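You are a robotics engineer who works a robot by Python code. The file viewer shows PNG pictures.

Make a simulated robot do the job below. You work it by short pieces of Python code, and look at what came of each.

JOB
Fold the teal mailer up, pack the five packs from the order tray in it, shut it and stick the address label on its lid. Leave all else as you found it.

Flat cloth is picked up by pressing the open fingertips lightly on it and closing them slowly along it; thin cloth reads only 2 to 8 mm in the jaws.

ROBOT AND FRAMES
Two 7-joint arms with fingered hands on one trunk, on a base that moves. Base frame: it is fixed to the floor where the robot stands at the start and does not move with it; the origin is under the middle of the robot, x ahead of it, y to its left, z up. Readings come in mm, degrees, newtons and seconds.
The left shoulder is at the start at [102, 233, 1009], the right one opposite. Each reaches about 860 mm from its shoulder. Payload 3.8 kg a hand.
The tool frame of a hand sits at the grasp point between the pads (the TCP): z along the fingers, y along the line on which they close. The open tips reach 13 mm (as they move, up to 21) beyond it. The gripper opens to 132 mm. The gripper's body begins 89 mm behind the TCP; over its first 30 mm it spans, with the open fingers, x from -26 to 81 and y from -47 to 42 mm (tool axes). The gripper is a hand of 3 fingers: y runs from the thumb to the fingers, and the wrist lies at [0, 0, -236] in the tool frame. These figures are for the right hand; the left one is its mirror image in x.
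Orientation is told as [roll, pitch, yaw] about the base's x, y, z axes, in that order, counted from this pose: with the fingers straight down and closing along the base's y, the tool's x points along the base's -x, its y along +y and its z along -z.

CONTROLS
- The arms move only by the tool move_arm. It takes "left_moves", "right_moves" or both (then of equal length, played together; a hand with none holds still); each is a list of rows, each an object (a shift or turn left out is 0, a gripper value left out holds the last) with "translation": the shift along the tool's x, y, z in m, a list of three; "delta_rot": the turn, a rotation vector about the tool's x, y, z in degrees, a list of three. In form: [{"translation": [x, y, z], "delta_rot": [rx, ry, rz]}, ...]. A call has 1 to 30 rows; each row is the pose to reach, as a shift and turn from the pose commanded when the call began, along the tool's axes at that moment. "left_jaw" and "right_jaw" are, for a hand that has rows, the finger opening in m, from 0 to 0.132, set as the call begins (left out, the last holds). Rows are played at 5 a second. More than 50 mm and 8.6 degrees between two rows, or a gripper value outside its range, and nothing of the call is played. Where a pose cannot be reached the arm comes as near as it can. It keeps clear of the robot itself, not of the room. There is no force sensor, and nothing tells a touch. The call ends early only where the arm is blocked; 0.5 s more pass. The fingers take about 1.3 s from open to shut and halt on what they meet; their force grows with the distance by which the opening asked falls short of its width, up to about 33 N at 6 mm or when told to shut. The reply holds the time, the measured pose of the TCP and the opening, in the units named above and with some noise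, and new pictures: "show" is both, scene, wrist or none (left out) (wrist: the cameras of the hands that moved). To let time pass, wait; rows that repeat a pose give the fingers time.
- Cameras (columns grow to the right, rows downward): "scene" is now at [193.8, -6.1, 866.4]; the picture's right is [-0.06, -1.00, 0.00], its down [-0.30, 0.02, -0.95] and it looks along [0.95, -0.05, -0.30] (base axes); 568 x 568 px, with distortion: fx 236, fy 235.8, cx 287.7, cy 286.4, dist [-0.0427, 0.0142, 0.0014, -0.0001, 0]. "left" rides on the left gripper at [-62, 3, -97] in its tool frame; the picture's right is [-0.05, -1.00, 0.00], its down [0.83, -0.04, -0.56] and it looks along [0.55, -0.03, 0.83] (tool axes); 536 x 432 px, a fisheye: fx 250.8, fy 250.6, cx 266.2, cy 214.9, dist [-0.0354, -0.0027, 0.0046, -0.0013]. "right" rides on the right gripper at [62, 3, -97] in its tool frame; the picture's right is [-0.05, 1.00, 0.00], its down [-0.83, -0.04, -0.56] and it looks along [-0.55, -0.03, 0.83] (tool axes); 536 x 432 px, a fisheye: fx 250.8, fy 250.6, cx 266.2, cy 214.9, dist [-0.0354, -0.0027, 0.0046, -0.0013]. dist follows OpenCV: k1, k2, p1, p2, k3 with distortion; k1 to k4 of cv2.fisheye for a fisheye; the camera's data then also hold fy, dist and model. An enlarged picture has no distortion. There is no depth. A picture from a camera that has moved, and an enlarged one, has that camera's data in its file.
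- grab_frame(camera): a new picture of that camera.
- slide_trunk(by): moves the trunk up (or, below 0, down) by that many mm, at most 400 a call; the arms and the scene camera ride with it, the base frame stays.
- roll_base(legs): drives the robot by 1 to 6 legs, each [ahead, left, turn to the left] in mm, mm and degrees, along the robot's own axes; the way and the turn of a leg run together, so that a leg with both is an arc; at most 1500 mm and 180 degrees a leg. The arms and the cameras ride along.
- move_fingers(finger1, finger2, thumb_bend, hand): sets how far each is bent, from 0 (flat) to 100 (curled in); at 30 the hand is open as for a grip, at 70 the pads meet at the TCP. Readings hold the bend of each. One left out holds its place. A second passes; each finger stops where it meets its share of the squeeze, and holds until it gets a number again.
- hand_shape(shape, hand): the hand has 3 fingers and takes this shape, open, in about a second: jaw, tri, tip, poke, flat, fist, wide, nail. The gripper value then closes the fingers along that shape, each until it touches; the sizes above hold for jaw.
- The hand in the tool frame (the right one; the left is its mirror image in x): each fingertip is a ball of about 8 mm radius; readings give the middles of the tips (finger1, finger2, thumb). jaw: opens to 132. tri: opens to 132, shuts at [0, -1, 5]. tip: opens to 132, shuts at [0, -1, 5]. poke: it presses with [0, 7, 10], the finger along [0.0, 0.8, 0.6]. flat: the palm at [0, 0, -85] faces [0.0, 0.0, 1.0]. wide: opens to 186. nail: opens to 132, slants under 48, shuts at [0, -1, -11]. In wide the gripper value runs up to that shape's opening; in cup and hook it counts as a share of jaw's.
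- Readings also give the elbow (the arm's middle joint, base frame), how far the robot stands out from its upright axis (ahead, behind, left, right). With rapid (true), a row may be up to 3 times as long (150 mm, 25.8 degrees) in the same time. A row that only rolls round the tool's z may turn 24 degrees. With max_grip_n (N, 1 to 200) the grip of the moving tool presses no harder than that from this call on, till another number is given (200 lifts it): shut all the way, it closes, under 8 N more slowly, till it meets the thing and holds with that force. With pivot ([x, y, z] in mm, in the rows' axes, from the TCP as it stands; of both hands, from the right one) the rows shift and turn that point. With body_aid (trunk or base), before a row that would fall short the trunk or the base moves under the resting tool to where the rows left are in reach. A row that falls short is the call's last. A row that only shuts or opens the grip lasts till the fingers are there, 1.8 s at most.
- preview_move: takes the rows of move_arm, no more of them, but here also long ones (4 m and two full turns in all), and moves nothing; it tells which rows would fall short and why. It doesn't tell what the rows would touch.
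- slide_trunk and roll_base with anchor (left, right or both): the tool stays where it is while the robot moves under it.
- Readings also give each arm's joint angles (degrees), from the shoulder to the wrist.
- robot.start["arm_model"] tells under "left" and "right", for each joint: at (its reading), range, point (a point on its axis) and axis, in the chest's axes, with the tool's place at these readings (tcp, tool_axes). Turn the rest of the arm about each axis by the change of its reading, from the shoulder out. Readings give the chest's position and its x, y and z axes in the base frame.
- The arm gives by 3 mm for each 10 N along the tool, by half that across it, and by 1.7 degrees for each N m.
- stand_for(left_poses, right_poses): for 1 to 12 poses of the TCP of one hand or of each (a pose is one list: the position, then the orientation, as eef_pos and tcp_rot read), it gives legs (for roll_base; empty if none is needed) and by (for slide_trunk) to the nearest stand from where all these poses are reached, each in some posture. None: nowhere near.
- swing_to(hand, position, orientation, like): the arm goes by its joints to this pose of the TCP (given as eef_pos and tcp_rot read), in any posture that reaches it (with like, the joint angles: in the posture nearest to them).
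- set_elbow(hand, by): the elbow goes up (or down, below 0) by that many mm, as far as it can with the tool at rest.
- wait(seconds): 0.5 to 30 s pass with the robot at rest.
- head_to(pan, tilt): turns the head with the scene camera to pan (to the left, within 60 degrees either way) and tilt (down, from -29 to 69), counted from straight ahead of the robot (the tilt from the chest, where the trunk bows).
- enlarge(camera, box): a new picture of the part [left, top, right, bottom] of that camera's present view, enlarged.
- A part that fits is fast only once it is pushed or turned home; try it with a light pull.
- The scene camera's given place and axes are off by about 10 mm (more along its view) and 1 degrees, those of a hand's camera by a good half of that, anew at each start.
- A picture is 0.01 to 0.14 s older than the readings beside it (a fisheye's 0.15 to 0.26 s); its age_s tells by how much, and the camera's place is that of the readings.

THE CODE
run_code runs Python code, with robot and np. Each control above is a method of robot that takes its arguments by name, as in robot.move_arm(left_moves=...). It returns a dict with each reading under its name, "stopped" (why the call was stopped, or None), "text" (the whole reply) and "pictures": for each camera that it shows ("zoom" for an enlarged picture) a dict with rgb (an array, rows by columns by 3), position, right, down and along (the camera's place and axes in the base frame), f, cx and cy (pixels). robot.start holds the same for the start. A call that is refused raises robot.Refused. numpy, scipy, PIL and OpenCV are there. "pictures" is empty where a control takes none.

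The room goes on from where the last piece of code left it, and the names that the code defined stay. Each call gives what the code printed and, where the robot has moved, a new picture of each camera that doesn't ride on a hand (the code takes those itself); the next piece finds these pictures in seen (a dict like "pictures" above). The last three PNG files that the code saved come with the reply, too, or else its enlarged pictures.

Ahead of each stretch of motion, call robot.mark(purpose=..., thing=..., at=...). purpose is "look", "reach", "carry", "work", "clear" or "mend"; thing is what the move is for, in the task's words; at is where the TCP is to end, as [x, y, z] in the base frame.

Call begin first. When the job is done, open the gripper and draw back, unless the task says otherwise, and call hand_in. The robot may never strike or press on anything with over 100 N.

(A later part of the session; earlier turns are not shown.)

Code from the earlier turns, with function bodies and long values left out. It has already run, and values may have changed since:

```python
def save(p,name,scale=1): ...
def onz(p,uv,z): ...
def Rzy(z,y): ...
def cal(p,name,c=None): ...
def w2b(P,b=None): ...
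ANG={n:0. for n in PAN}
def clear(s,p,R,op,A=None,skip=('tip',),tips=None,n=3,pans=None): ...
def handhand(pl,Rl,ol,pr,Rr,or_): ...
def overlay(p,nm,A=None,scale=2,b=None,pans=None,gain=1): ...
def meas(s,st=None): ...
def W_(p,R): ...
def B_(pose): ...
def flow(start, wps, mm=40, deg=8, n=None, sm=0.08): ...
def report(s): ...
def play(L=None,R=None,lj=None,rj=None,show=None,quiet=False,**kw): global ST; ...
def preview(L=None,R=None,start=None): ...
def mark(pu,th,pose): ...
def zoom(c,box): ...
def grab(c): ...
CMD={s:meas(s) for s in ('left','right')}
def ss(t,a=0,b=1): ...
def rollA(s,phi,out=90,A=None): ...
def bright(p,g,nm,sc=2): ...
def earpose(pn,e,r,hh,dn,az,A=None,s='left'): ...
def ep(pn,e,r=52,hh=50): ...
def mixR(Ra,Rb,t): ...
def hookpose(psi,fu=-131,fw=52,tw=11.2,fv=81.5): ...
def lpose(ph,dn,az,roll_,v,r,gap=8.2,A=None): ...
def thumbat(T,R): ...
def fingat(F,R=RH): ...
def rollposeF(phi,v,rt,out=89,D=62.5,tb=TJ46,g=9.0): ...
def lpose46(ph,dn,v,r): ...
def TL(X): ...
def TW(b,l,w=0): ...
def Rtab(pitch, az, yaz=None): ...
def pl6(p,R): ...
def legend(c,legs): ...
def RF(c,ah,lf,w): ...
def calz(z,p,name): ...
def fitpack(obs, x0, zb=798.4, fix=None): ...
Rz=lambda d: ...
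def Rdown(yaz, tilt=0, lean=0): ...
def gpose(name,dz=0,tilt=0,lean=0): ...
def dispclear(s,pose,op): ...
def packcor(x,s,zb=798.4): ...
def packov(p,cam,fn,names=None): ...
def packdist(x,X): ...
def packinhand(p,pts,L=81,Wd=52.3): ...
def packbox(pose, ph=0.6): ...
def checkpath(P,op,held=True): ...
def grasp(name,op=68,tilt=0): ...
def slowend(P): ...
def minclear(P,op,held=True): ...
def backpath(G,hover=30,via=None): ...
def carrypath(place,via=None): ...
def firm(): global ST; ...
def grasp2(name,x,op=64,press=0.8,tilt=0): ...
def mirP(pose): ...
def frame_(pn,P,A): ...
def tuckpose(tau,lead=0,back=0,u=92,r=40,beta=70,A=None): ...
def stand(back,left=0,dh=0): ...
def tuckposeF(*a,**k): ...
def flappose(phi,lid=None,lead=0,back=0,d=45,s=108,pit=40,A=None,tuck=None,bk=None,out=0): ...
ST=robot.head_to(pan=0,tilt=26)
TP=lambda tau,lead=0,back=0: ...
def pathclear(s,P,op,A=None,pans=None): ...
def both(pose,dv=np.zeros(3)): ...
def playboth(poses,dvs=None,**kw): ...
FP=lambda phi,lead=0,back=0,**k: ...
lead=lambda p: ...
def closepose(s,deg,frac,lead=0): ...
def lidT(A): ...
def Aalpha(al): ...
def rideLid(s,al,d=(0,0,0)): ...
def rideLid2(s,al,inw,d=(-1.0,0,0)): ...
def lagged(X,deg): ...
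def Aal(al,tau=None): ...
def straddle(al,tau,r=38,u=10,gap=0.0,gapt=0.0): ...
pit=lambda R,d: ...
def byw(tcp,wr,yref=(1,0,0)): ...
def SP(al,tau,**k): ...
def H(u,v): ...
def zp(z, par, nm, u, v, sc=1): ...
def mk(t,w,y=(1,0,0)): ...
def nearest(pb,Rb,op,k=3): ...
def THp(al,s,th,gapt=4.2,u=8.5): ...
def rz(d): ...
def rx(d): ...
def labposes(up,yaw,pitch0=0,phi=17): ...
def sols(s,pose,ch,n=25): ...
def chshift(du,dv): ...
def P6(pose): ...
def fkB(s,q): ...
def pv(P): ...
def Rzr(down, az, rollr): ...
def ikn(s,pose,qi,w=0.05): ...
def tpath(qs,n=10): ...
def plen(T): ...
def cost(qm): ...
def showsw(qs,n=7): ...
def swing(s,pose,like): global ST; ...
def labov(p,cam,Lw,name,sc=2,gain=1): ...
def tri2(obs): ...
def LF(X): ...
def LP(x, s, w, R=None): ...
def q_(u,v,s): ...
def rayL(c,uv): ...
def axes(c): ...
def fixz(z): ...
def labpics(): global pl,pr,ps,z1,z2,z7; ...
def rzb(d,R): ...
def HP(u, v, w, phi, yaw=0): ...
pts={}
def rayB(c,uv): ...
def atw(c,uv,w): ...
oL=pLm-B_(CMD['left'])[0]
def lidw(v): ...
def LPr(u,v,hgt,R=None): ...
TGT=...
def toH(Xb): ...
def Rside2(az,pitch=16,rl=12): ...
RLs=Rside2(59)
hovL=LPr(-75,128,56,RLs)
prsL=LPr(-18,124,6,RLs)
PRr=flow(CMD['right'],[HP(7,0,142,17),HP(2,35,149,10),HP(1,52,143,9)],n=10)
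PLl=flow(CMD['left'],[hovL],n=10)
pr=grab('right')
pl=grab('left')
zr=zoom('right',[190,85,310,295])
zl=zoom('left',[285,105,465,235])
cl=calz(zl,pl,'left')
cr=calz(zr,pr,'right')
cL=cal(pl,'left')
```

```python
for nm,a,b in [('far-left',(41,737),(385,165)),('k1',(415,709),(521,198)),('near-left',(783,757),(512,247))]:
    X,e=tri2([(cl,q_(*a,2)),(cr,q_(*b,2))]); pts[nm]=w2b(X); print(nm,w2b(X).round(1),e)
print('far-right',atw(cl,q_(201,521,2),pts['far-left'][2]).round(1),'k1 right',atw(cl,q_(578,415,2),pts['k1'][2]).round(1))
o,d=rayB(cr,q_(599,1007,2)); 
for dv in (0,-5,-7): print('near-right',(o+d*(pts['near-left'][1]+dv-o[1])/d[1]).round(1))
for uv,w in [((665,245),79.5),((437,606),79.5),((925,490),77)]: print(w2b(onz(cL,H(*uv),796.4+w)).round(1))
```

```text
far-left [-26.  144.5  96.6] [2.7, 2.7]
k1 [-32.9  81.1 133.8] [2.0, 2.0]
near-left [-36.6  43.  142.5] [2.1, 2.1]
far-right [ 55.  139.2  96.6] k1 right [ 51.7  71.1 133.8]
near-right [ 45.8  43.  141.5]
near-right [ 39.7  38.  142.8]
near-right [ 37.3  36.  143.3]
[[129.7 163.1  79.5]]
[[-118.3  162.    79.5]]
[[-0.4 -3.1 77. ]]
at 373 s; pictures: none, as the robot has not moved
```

```python
def HP2(u,v,w,phi,yaw=5.5):
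    R=rx(-phi)@rz(yaw)@Rzy((0,1,0),(0,0,1)); return W_(np.array([u,v,w],float)-R[:,2]*5,R)
lay=[HP2(-0.5,49.3,134,9),HP2(-0.5,49,126,9.5),HP2(-0.5,46,120,14),HP2(-0.5,43,114,20),HP2(-0.5,41.5,108,27),HP2(-0.5,41.7,102.5,33)]
PRr=flow(CMD['right'],lay,n=13)
oL=np.array([-5.8,-1.3,3.6])
PLl=flow(CMD['left'],[LPr(-62,127,54,RLs),LPr(-20,124,28,RLs)],n=13)
print(min(handhand(B_(a)[0]+oL,B_(a)[1],0,*B_(b),0)[0] for a,b in zip(PLl,PRr)),min(clear('right',*B_(b),-3,ANG,skip=(),n=1)[0][0] for b in PRr))
prs=LPr(-18,124,5,RLs); print(handhand(B_(prs)[0]+oL,B_(prs)[1],0,*B_(lay[-1]),0))
preview(L=PLl+[prs],R=PRr+[PRr[-1]])
mark('mend','address label',PRr[-1])
play(L=PLl,R=PRr)
pr=grab('right'); pl=grab('left')
labov(pl,'left',TGT,'a.png'); labov(pr,'right',TGT,'b.png'); zr0=zoom('right',[220,70,370,220]); bright(zr0,1.2,'c.png',2)
```

```text
16.9 9.1
(15.0, 'thm', 'f1tip')
every row is in reach
left fingertips at the last pose, as now bent (base frame): [[730.0, -25.0, 901.0], [729.0, -18.0, 878.0], [724.0, -22.0, 889.0]]
right fingertips at the last pose, as now bent (base frame): [[648.0, -26.0, 905.0], [651.0, -50.0, 904.0], [641.0, -38.0, 893.0]]
  left tcp [-19.8 120.3 116.9] off [-6.3 -1.4  2.3] rot off [-0.  -0.3  0.3] grip 0.0 q [55, 35, -45, 70, -63, 28, -167] tips [[-14.5, 124.3, 127.6], [-21.1, 123.2, 105.2], [-17.0, 118.8, 116.0]]
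  right tcp [ -0.2  36.5 104.3] off [-0.2 -1.  -0.9] rot off [ 0.2 -0.2 -0.1] grip 1.2 q [71, 30, -75, 104, 9, -82, 93] tips [[-12.7, 41.3, 107.9], [11.4, 43.1, 106.2], [-0.6, 34.2, 95.7]]
at 376 s; pictures: scene, a.png, b.png, c.png
```

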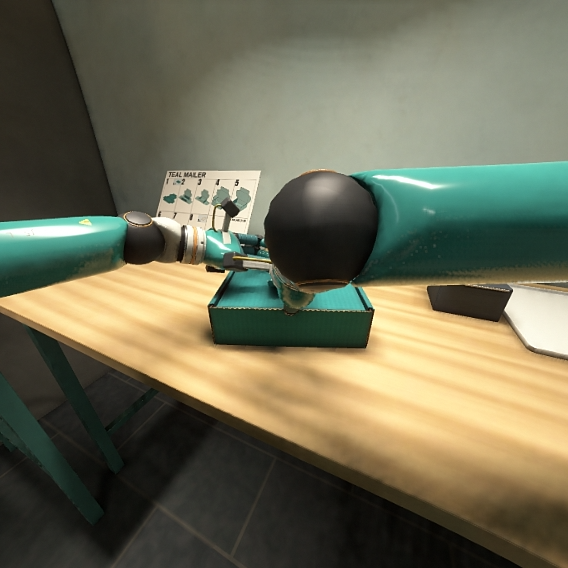

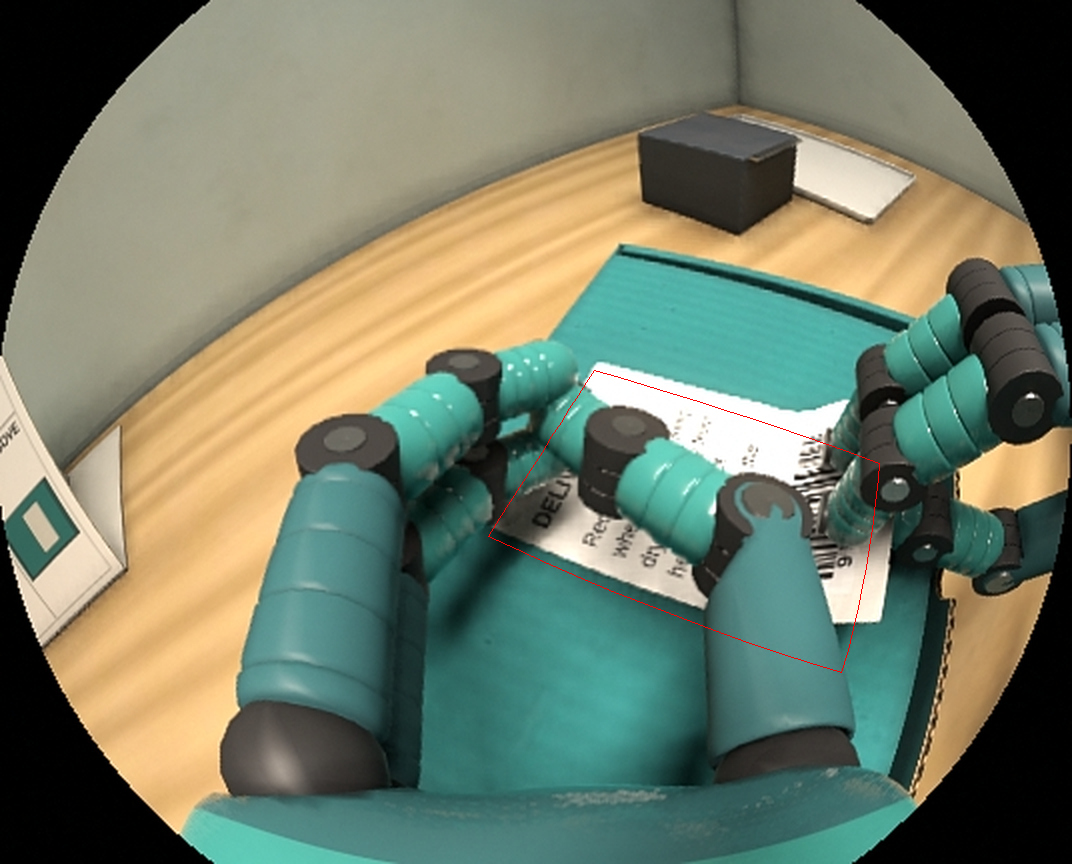

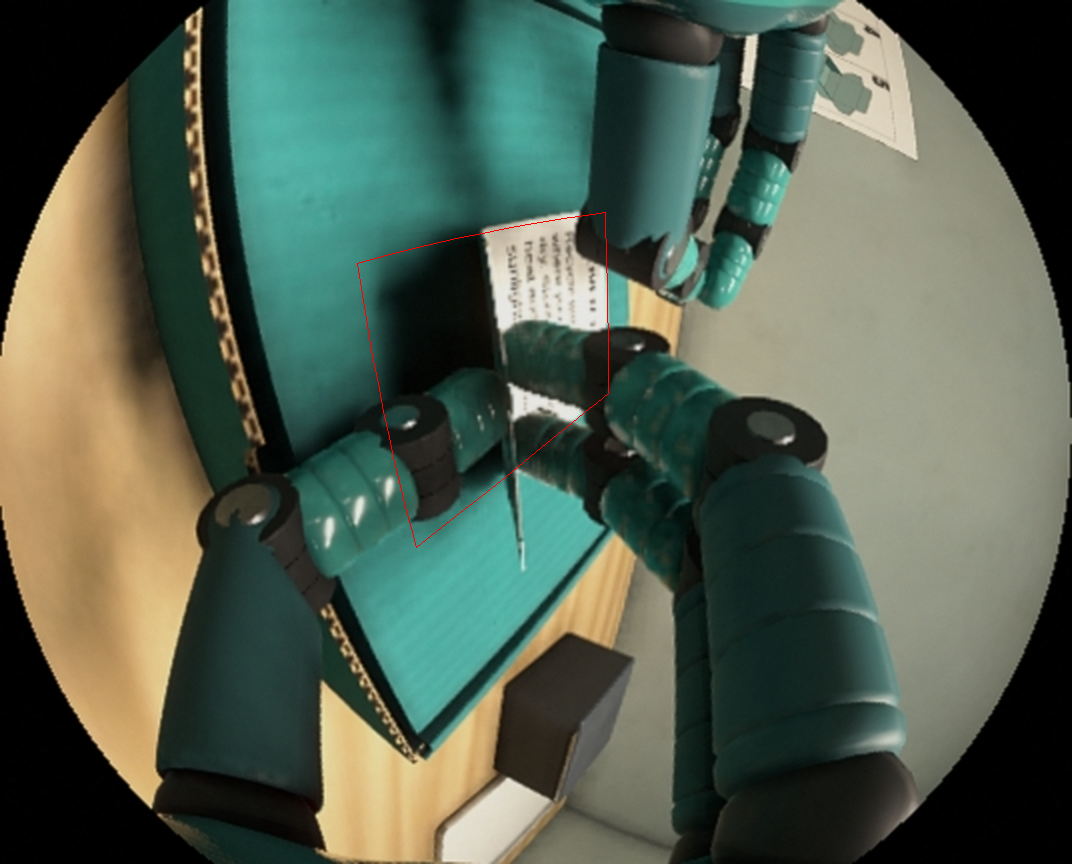

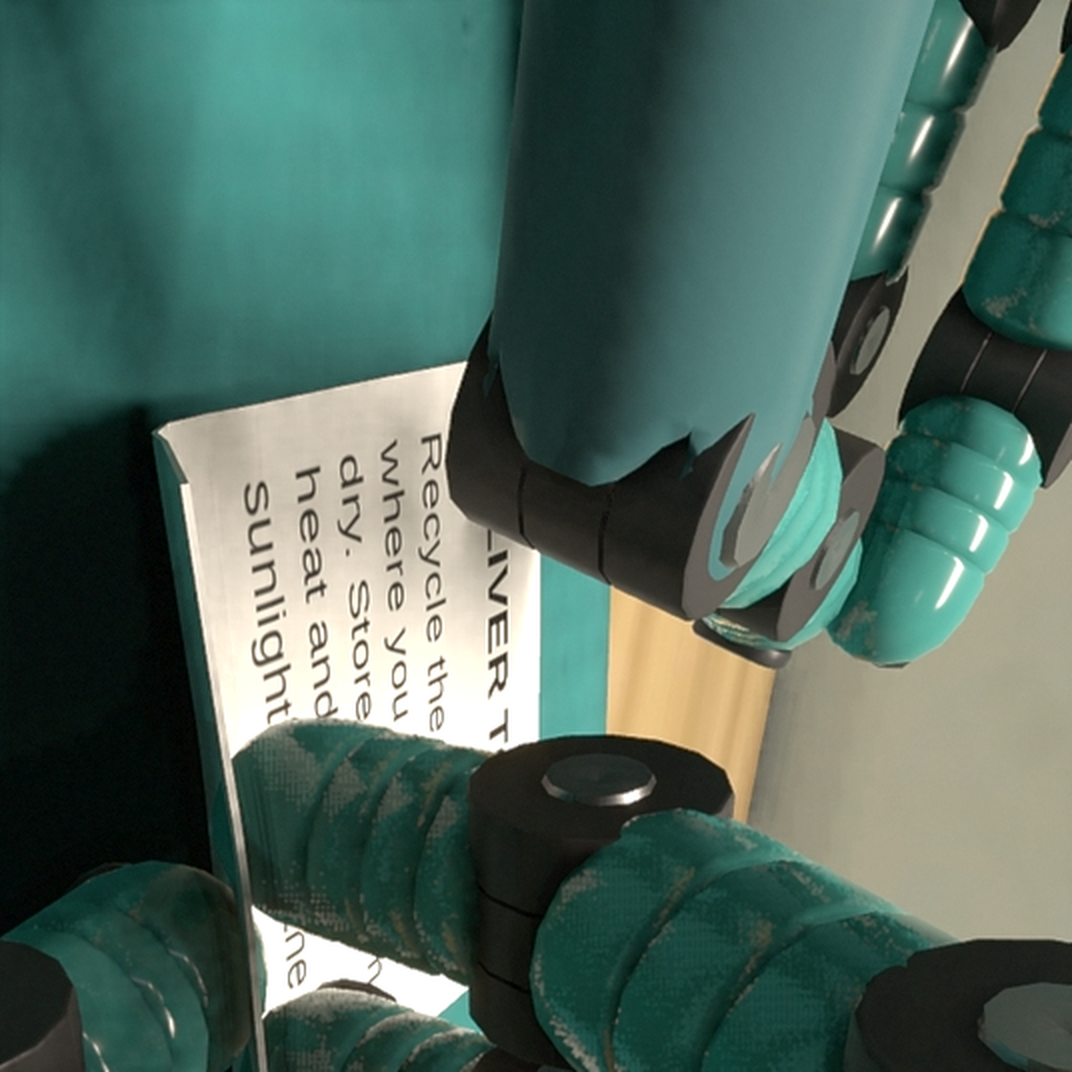

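```python
P=[LPr(-18,124,hh,RLs) for hh in (19,12,8,5)]
mark('work','address label',P[-1])
play(L=P); report('right')
pr=grab('right'); pl=grab('left')
labov(pl,'left',TGT,'a.png'); zr1=zoom('right',[220,70,370,220]); bright(zr1,1.2,'c.png',2)
zl1=zoom('left',[225,200,325,300]); bright(zl1,1.2,'b.png',2)
print(ST['left_fingertips'],ST['left_bend'])
```

```text
left tcp [-16.5 119.9  99.4] off [-5.  -1.8  7.8] rot off [ 0.3 -0.5 -0.1] grip 0.0 q [53, 32, -43, 67, -62, 30, -172] tips [[-11.2, 123.8, 110.1], [-17.7, 122.9, 87.7], [-13.7, 118.4, 98.5]]
  right tcp [-1.000e-01  3.600e+01  1.043e+02] off [-0.1 -1.5 -0.9] rot off [ 0.2 -0.2 -0.1] grip 1.6 q [71, 30, -76, 104, 8, -82, 93] tips [[-12.6, 40.8, 107.9], [11.5, 42.6, 106.2], [-0.5, 33.7, 95.7]]
[[-11.7, 3.1, 3.5], [11.6, 0.8, 3.6], [-0.1, -2.8, 1.8]] [72.0, 73.0, 70.0]
at 378 s; pictures: scene, a.png, c.png, b.png
```

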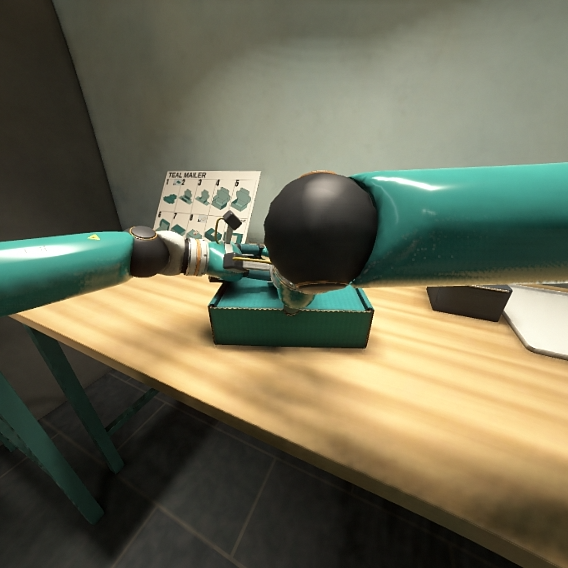

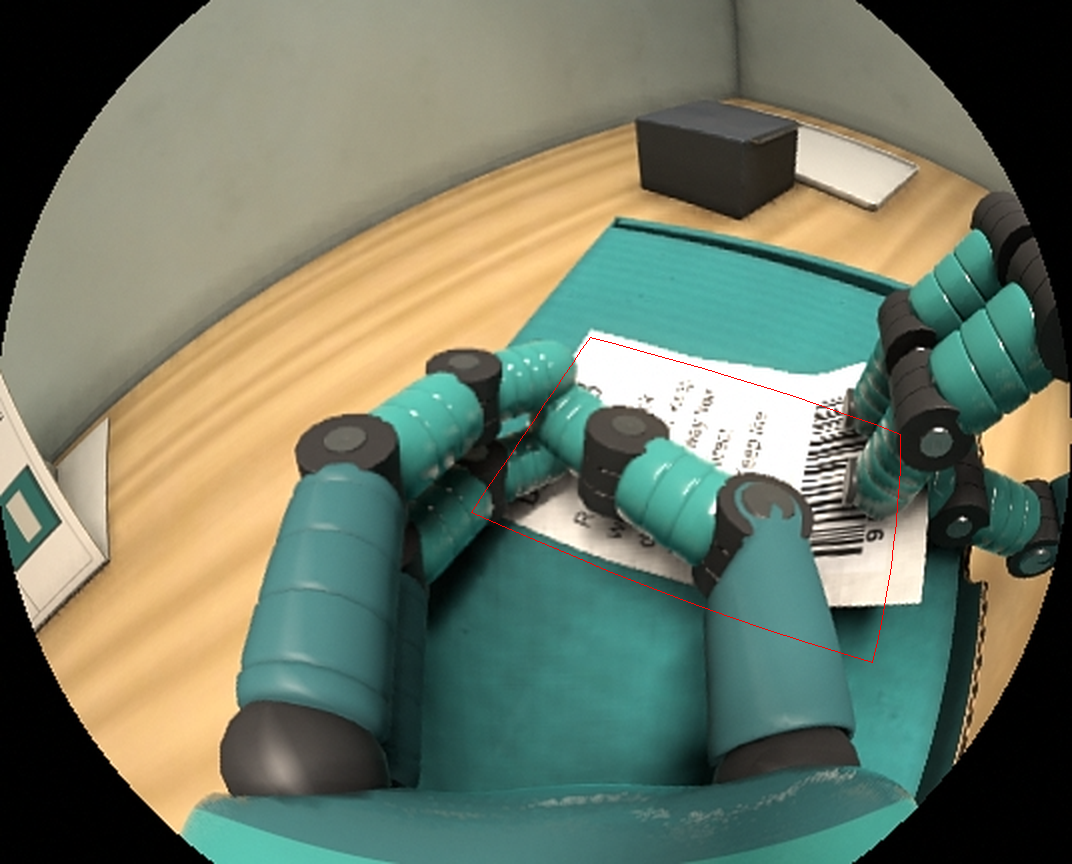

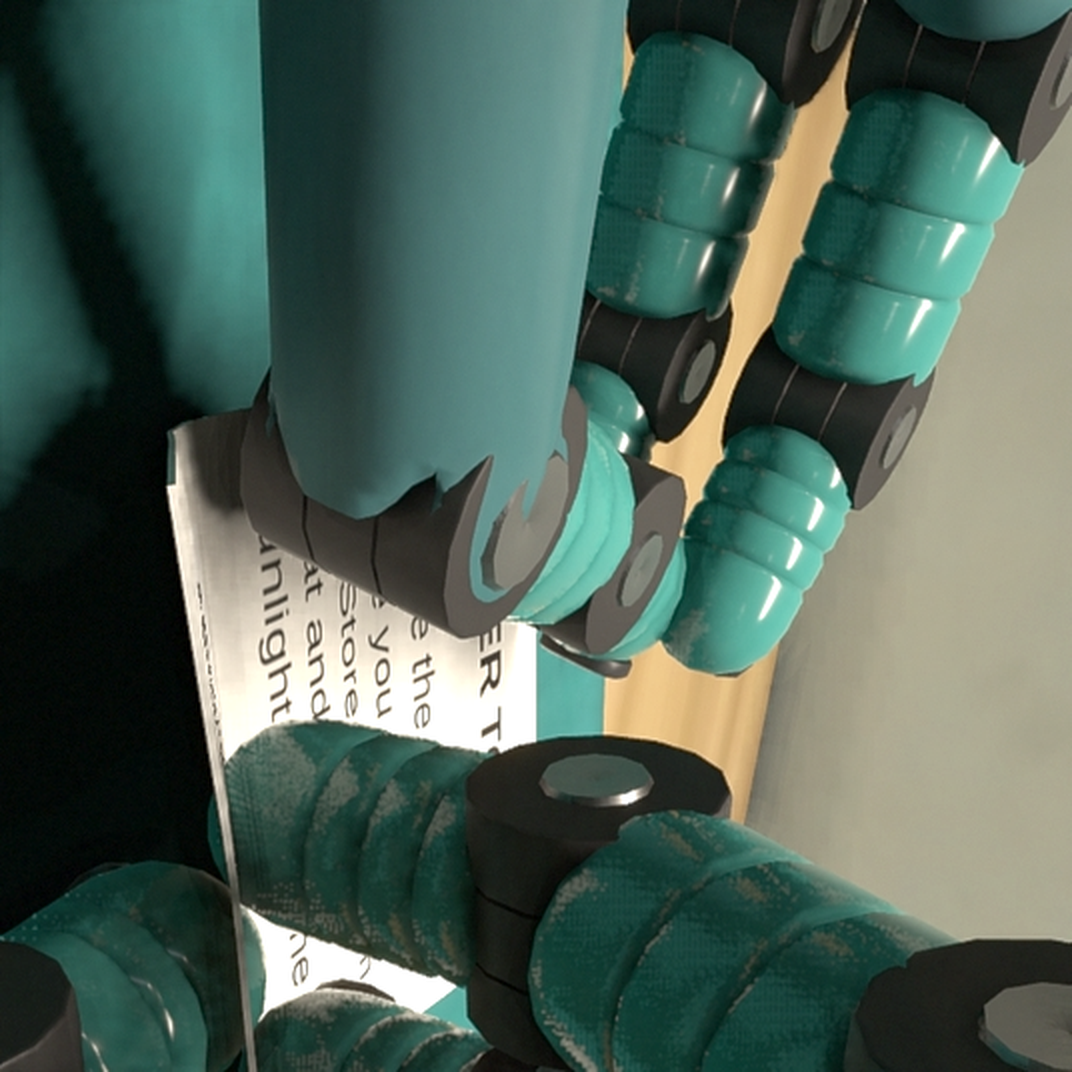

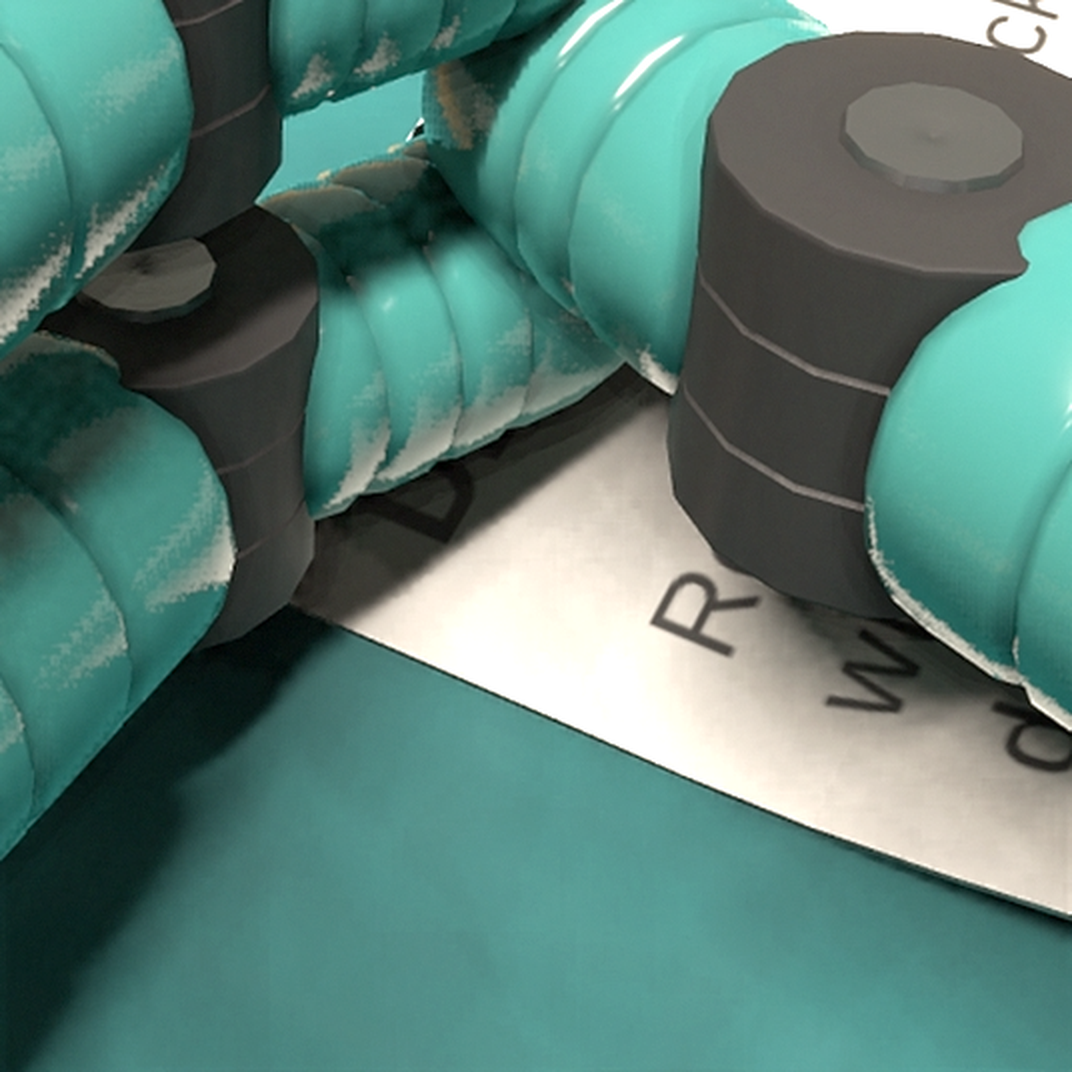

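```python
pb,Rb=B_(lay[-1]); o0=W_(pb+Rb[:,1]*8.5,Rb)
print(handhand(*B_(meas('left')),0,*B_(o0),22),clear('right',*B_(o0),22,ANG,skip=(),n=2))
def shiftR(pose,d): 
    p,R=B_(pose); return W_(p+np.array(d,float),R)
o1=shiftR(o0,(0,-8,0))
mark('clear','address label',shiftR(o0,(0,-40,5)))
play(R=[W_(pb+Rb[:,1]*5,Rb),o0,o0],rj=22)
pr=grab('right'); pl=grab('left'); labov(pl,'left',TGT,'a.png'); labov(pr,'right',TGT,'b.png')
```

```text
(15.1, 'thm', 'f1tip') [(8.5, 'lid', 'thtip'), (11.8, 'front', 'thm')]
  right tcp [  0.3  42.5 113.2] off [0.3 0.3 0.9] rot off [ 0.2 -0.2 -0.1] grip 24.6 q [72, 31, -75, 104, 10, -82, 93] tips [[-12.4, 54.7, 126.0], [11.3, 58.4, 126.1], [-0.7, 34.0, 92.4]]
at 379 s; pictures: scene, a.png, b.png
```

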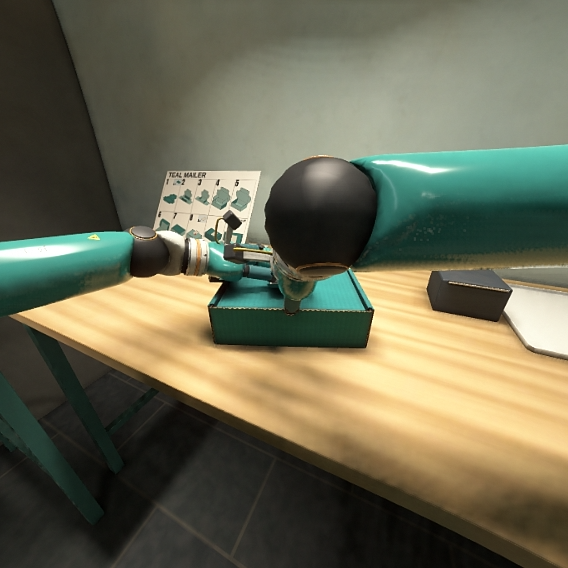

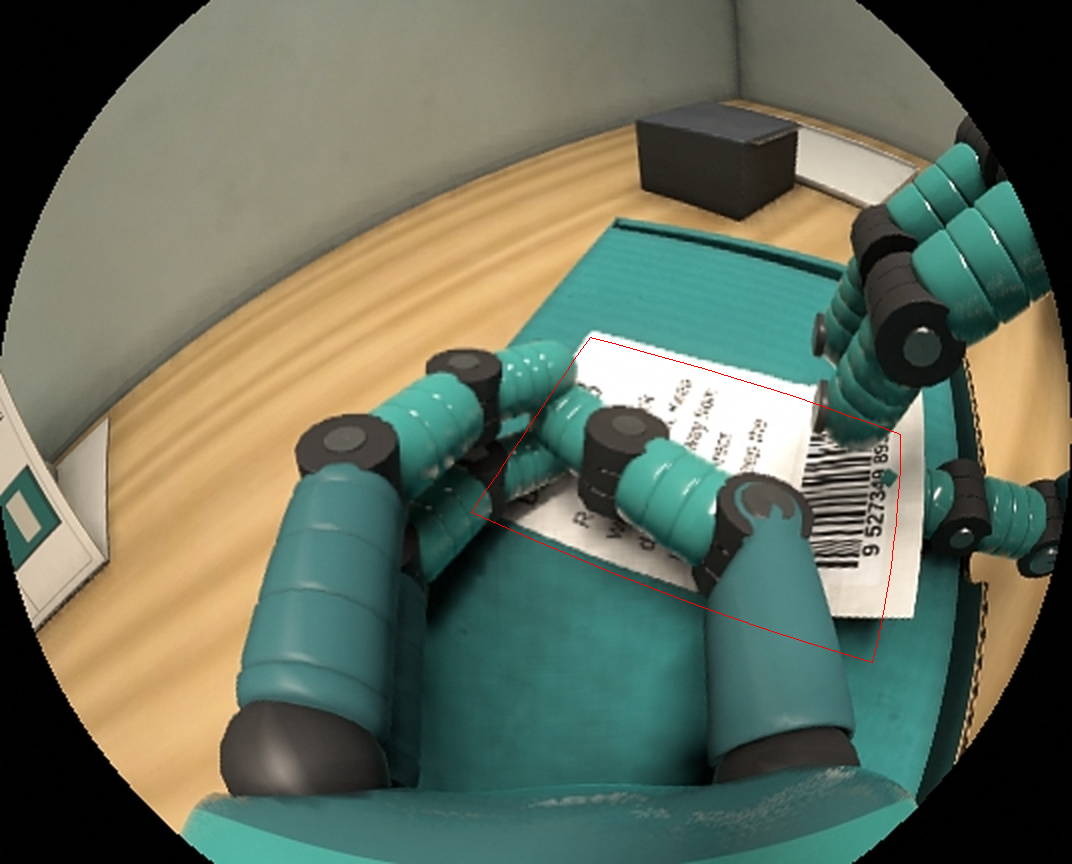

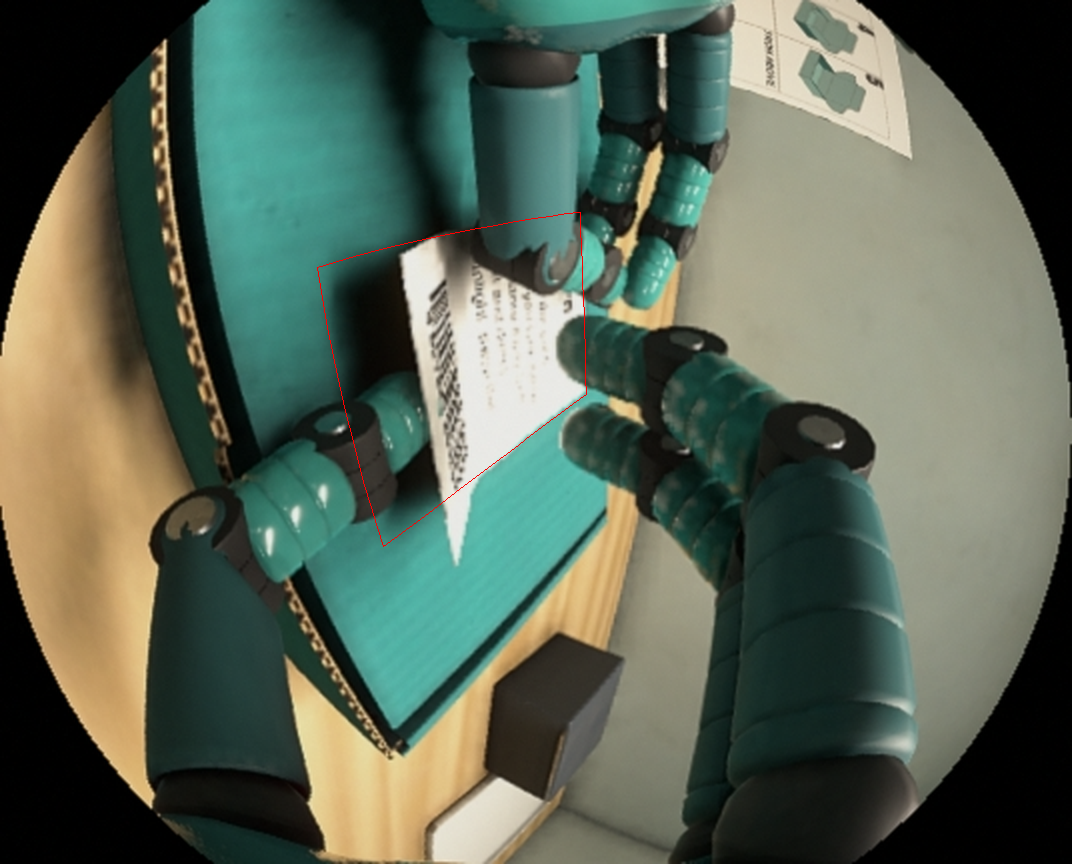

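```python
P=[shiftR(o0,(0,-d,0)) for d in (2.5,5,7.5,10)]
play(R=P); report('left')
pr=grab('right'); pl=grab('left'); labov(pl,'left',TGT,'a.png'); labov(pr,'right',TGT,'b.png')
```

```text
right tcp [  0.4  36.2 112.3] off [ 0.4  4.  -0. ] rot off [ 0.5 -0.2 -0.1] grip 20.8 q [72, 31, -76, 106, 9, -83, 93] tips [[-12.3, 48.3, 125.2], [11.4, 52.0, 125.3], [0.4, 29.6, 91.9]]
  left tcp [-16.  120.   99.4] off [-4.5 -1.7  7.8] rot off [ 0.2 -0.6 -0.1] grip 0.0 q [53, 33, -43, 67, -62, 30, -172] tips [[-10.7, 123.9, 110.1], [-17.2, 123.0, 87.7], [-13.2, 118.5, 98.5]]
at 381 s; pictures: scene, a.png, b.png
```

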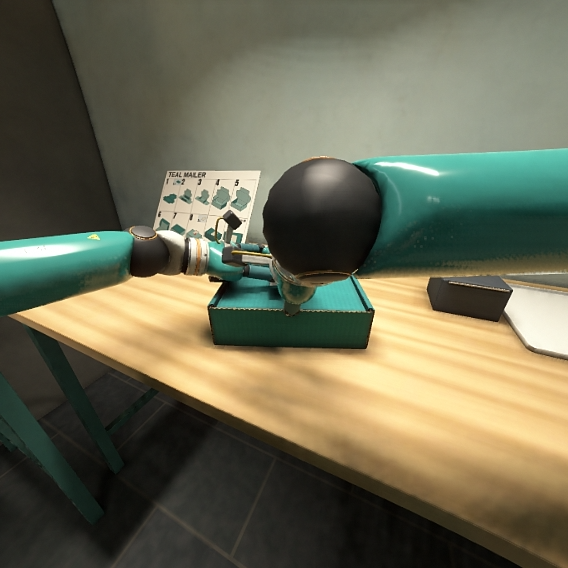

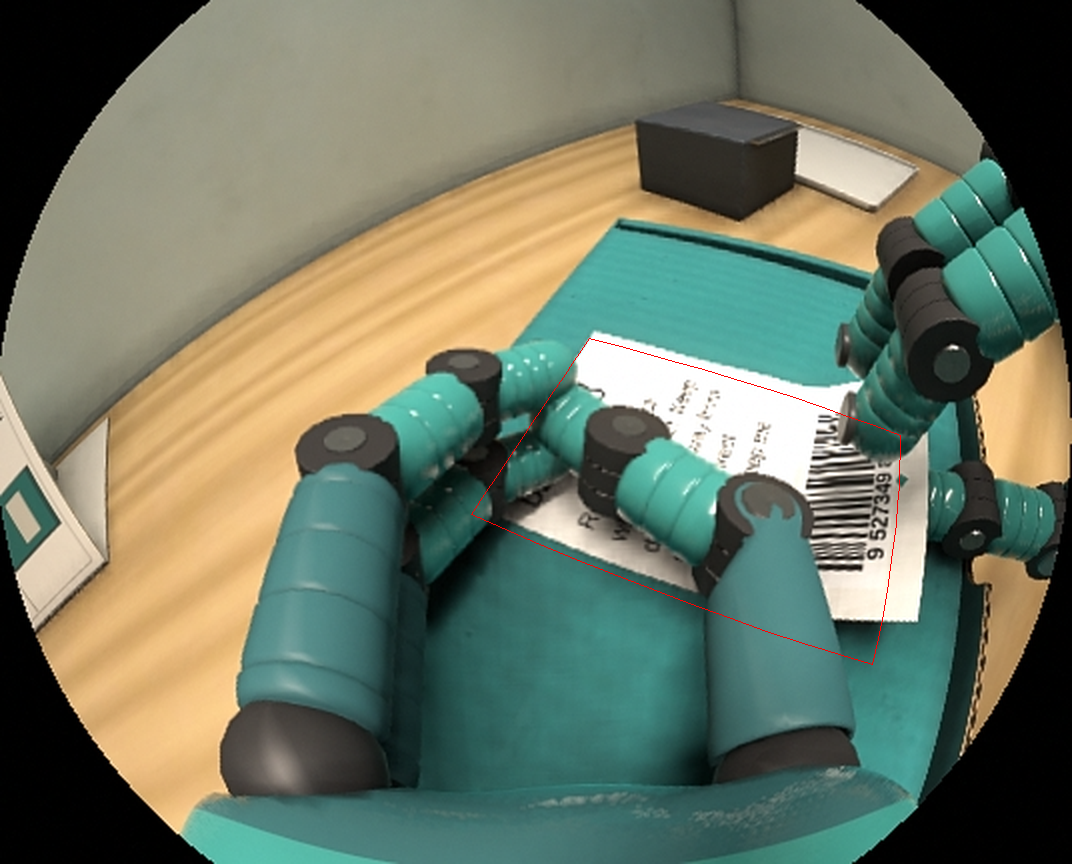

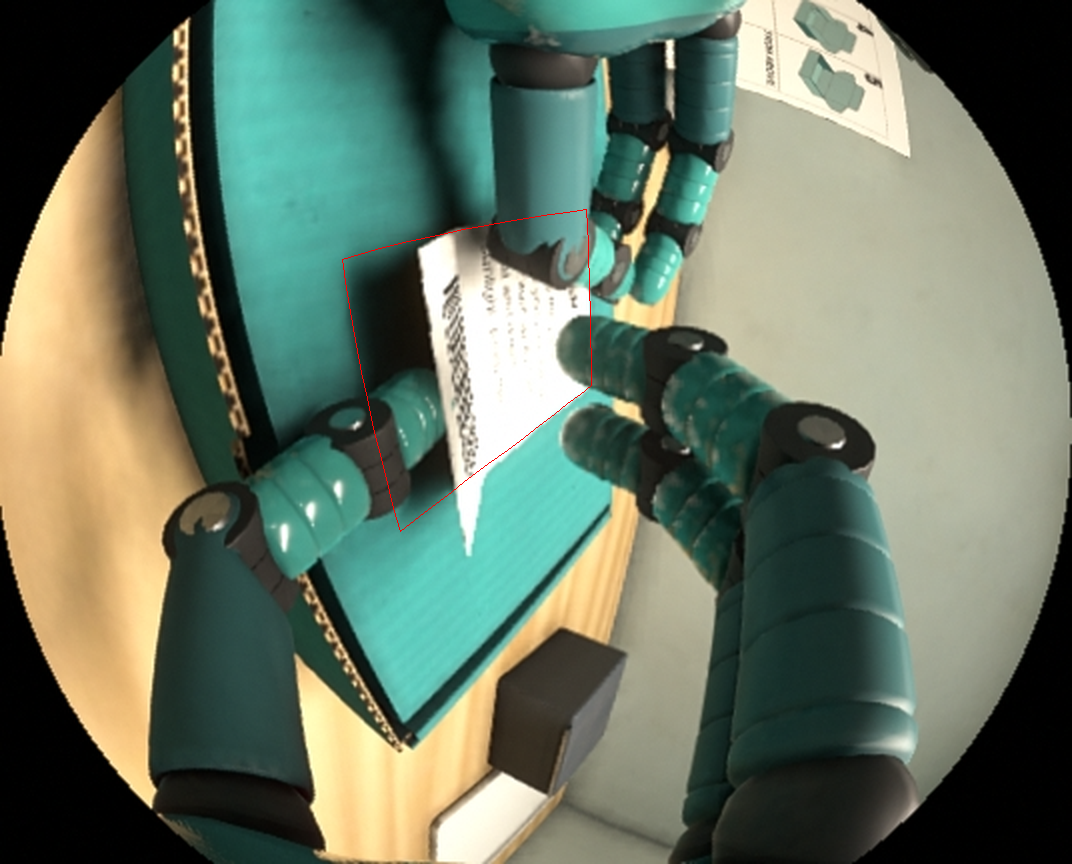

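```python
P=[shiftR(o0,(0,-d,0)) for d in (13,16,19,22,25,28,32)]
play(R=P); report('left')
pr=grab('right'); pl=grab('left'); labov(pl,'left',TGT,'a.png'); labov(pr,'right',TGT,'b.png')
```

```text
right tcp [  1.   10.1 113. ] off [ 1.  -0.1  0.7] rot off [ 0.4  0.  -0.1] grip 22.4 q [71, 31, -76, 110, 8, -87, 94] tips [[-11.7, 22.2, 125.9], [12.0, 25.9, 125.9], [0.6, 3.1, 94.2]]
  left tcp [-15.9 119.8  99.3] off [-4.4 -1.9  7.7] rot off [ 0.2 -0.6 -0.1] grip 0.0 q [53, 33, -43, 67, -62, 30, -172] tips [[-10.6, 123.7, 110.0], [-17.1, 122.8, 87.6], [-13.1, 118.3, 98.4]]
at 383 s; pictures: scene, a.png, b.png
```

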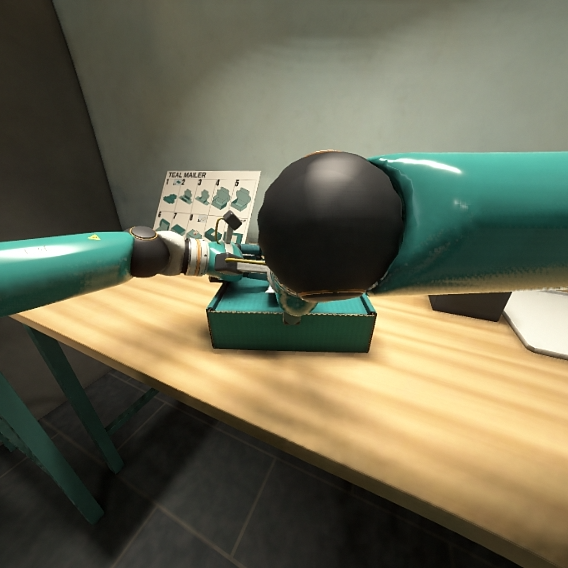

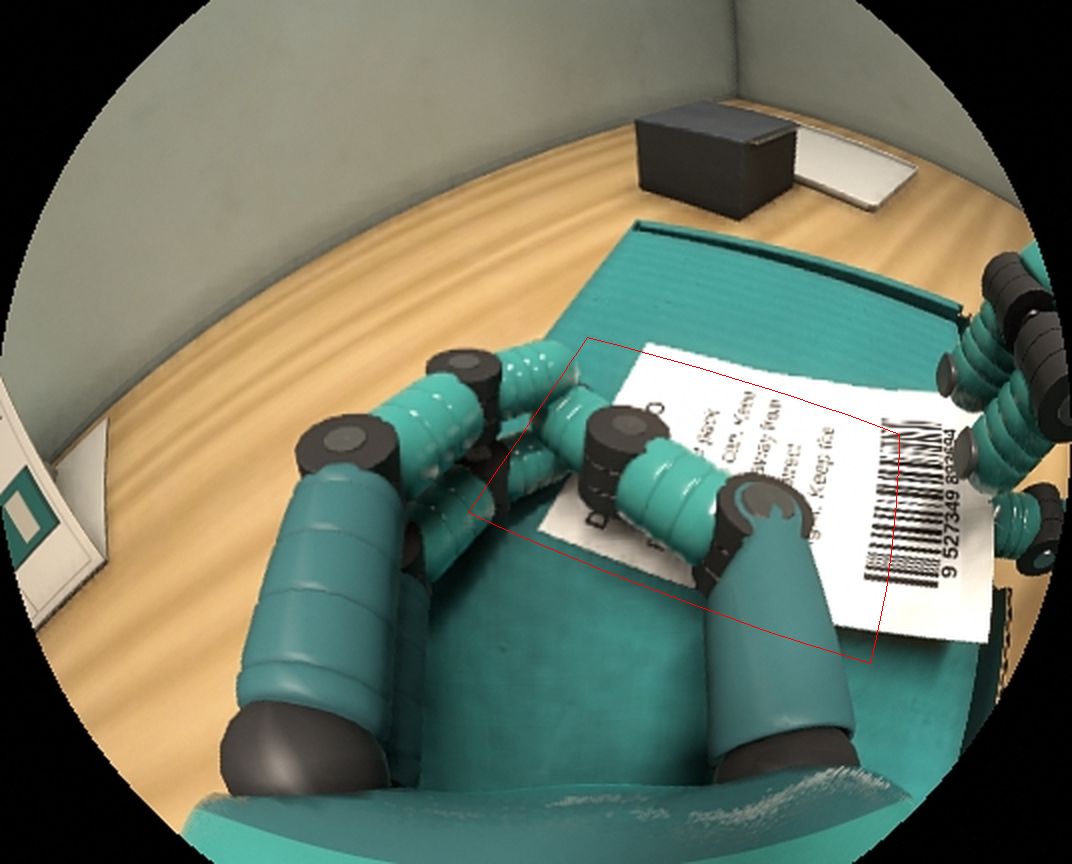

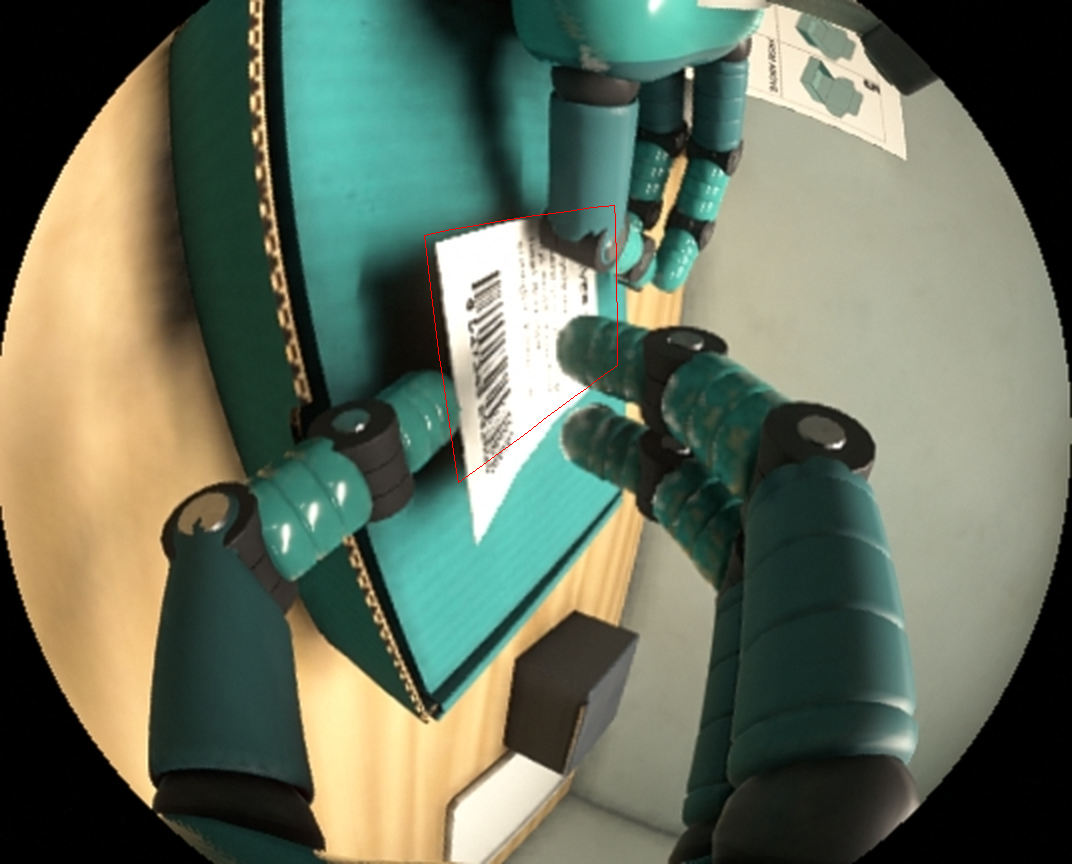

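```python
ps=grab('scene')
overlay(pl,'left',ANG).save('a.png'); 
zl=zoom('left',[440,190,536,330]); save(zl,'b.png',2)
zr=zoom('right',[170,110,290,280]); save(zr,'c.png',2)
```

```text
at 387 s; pictures: a.png, b.png, c.png
```

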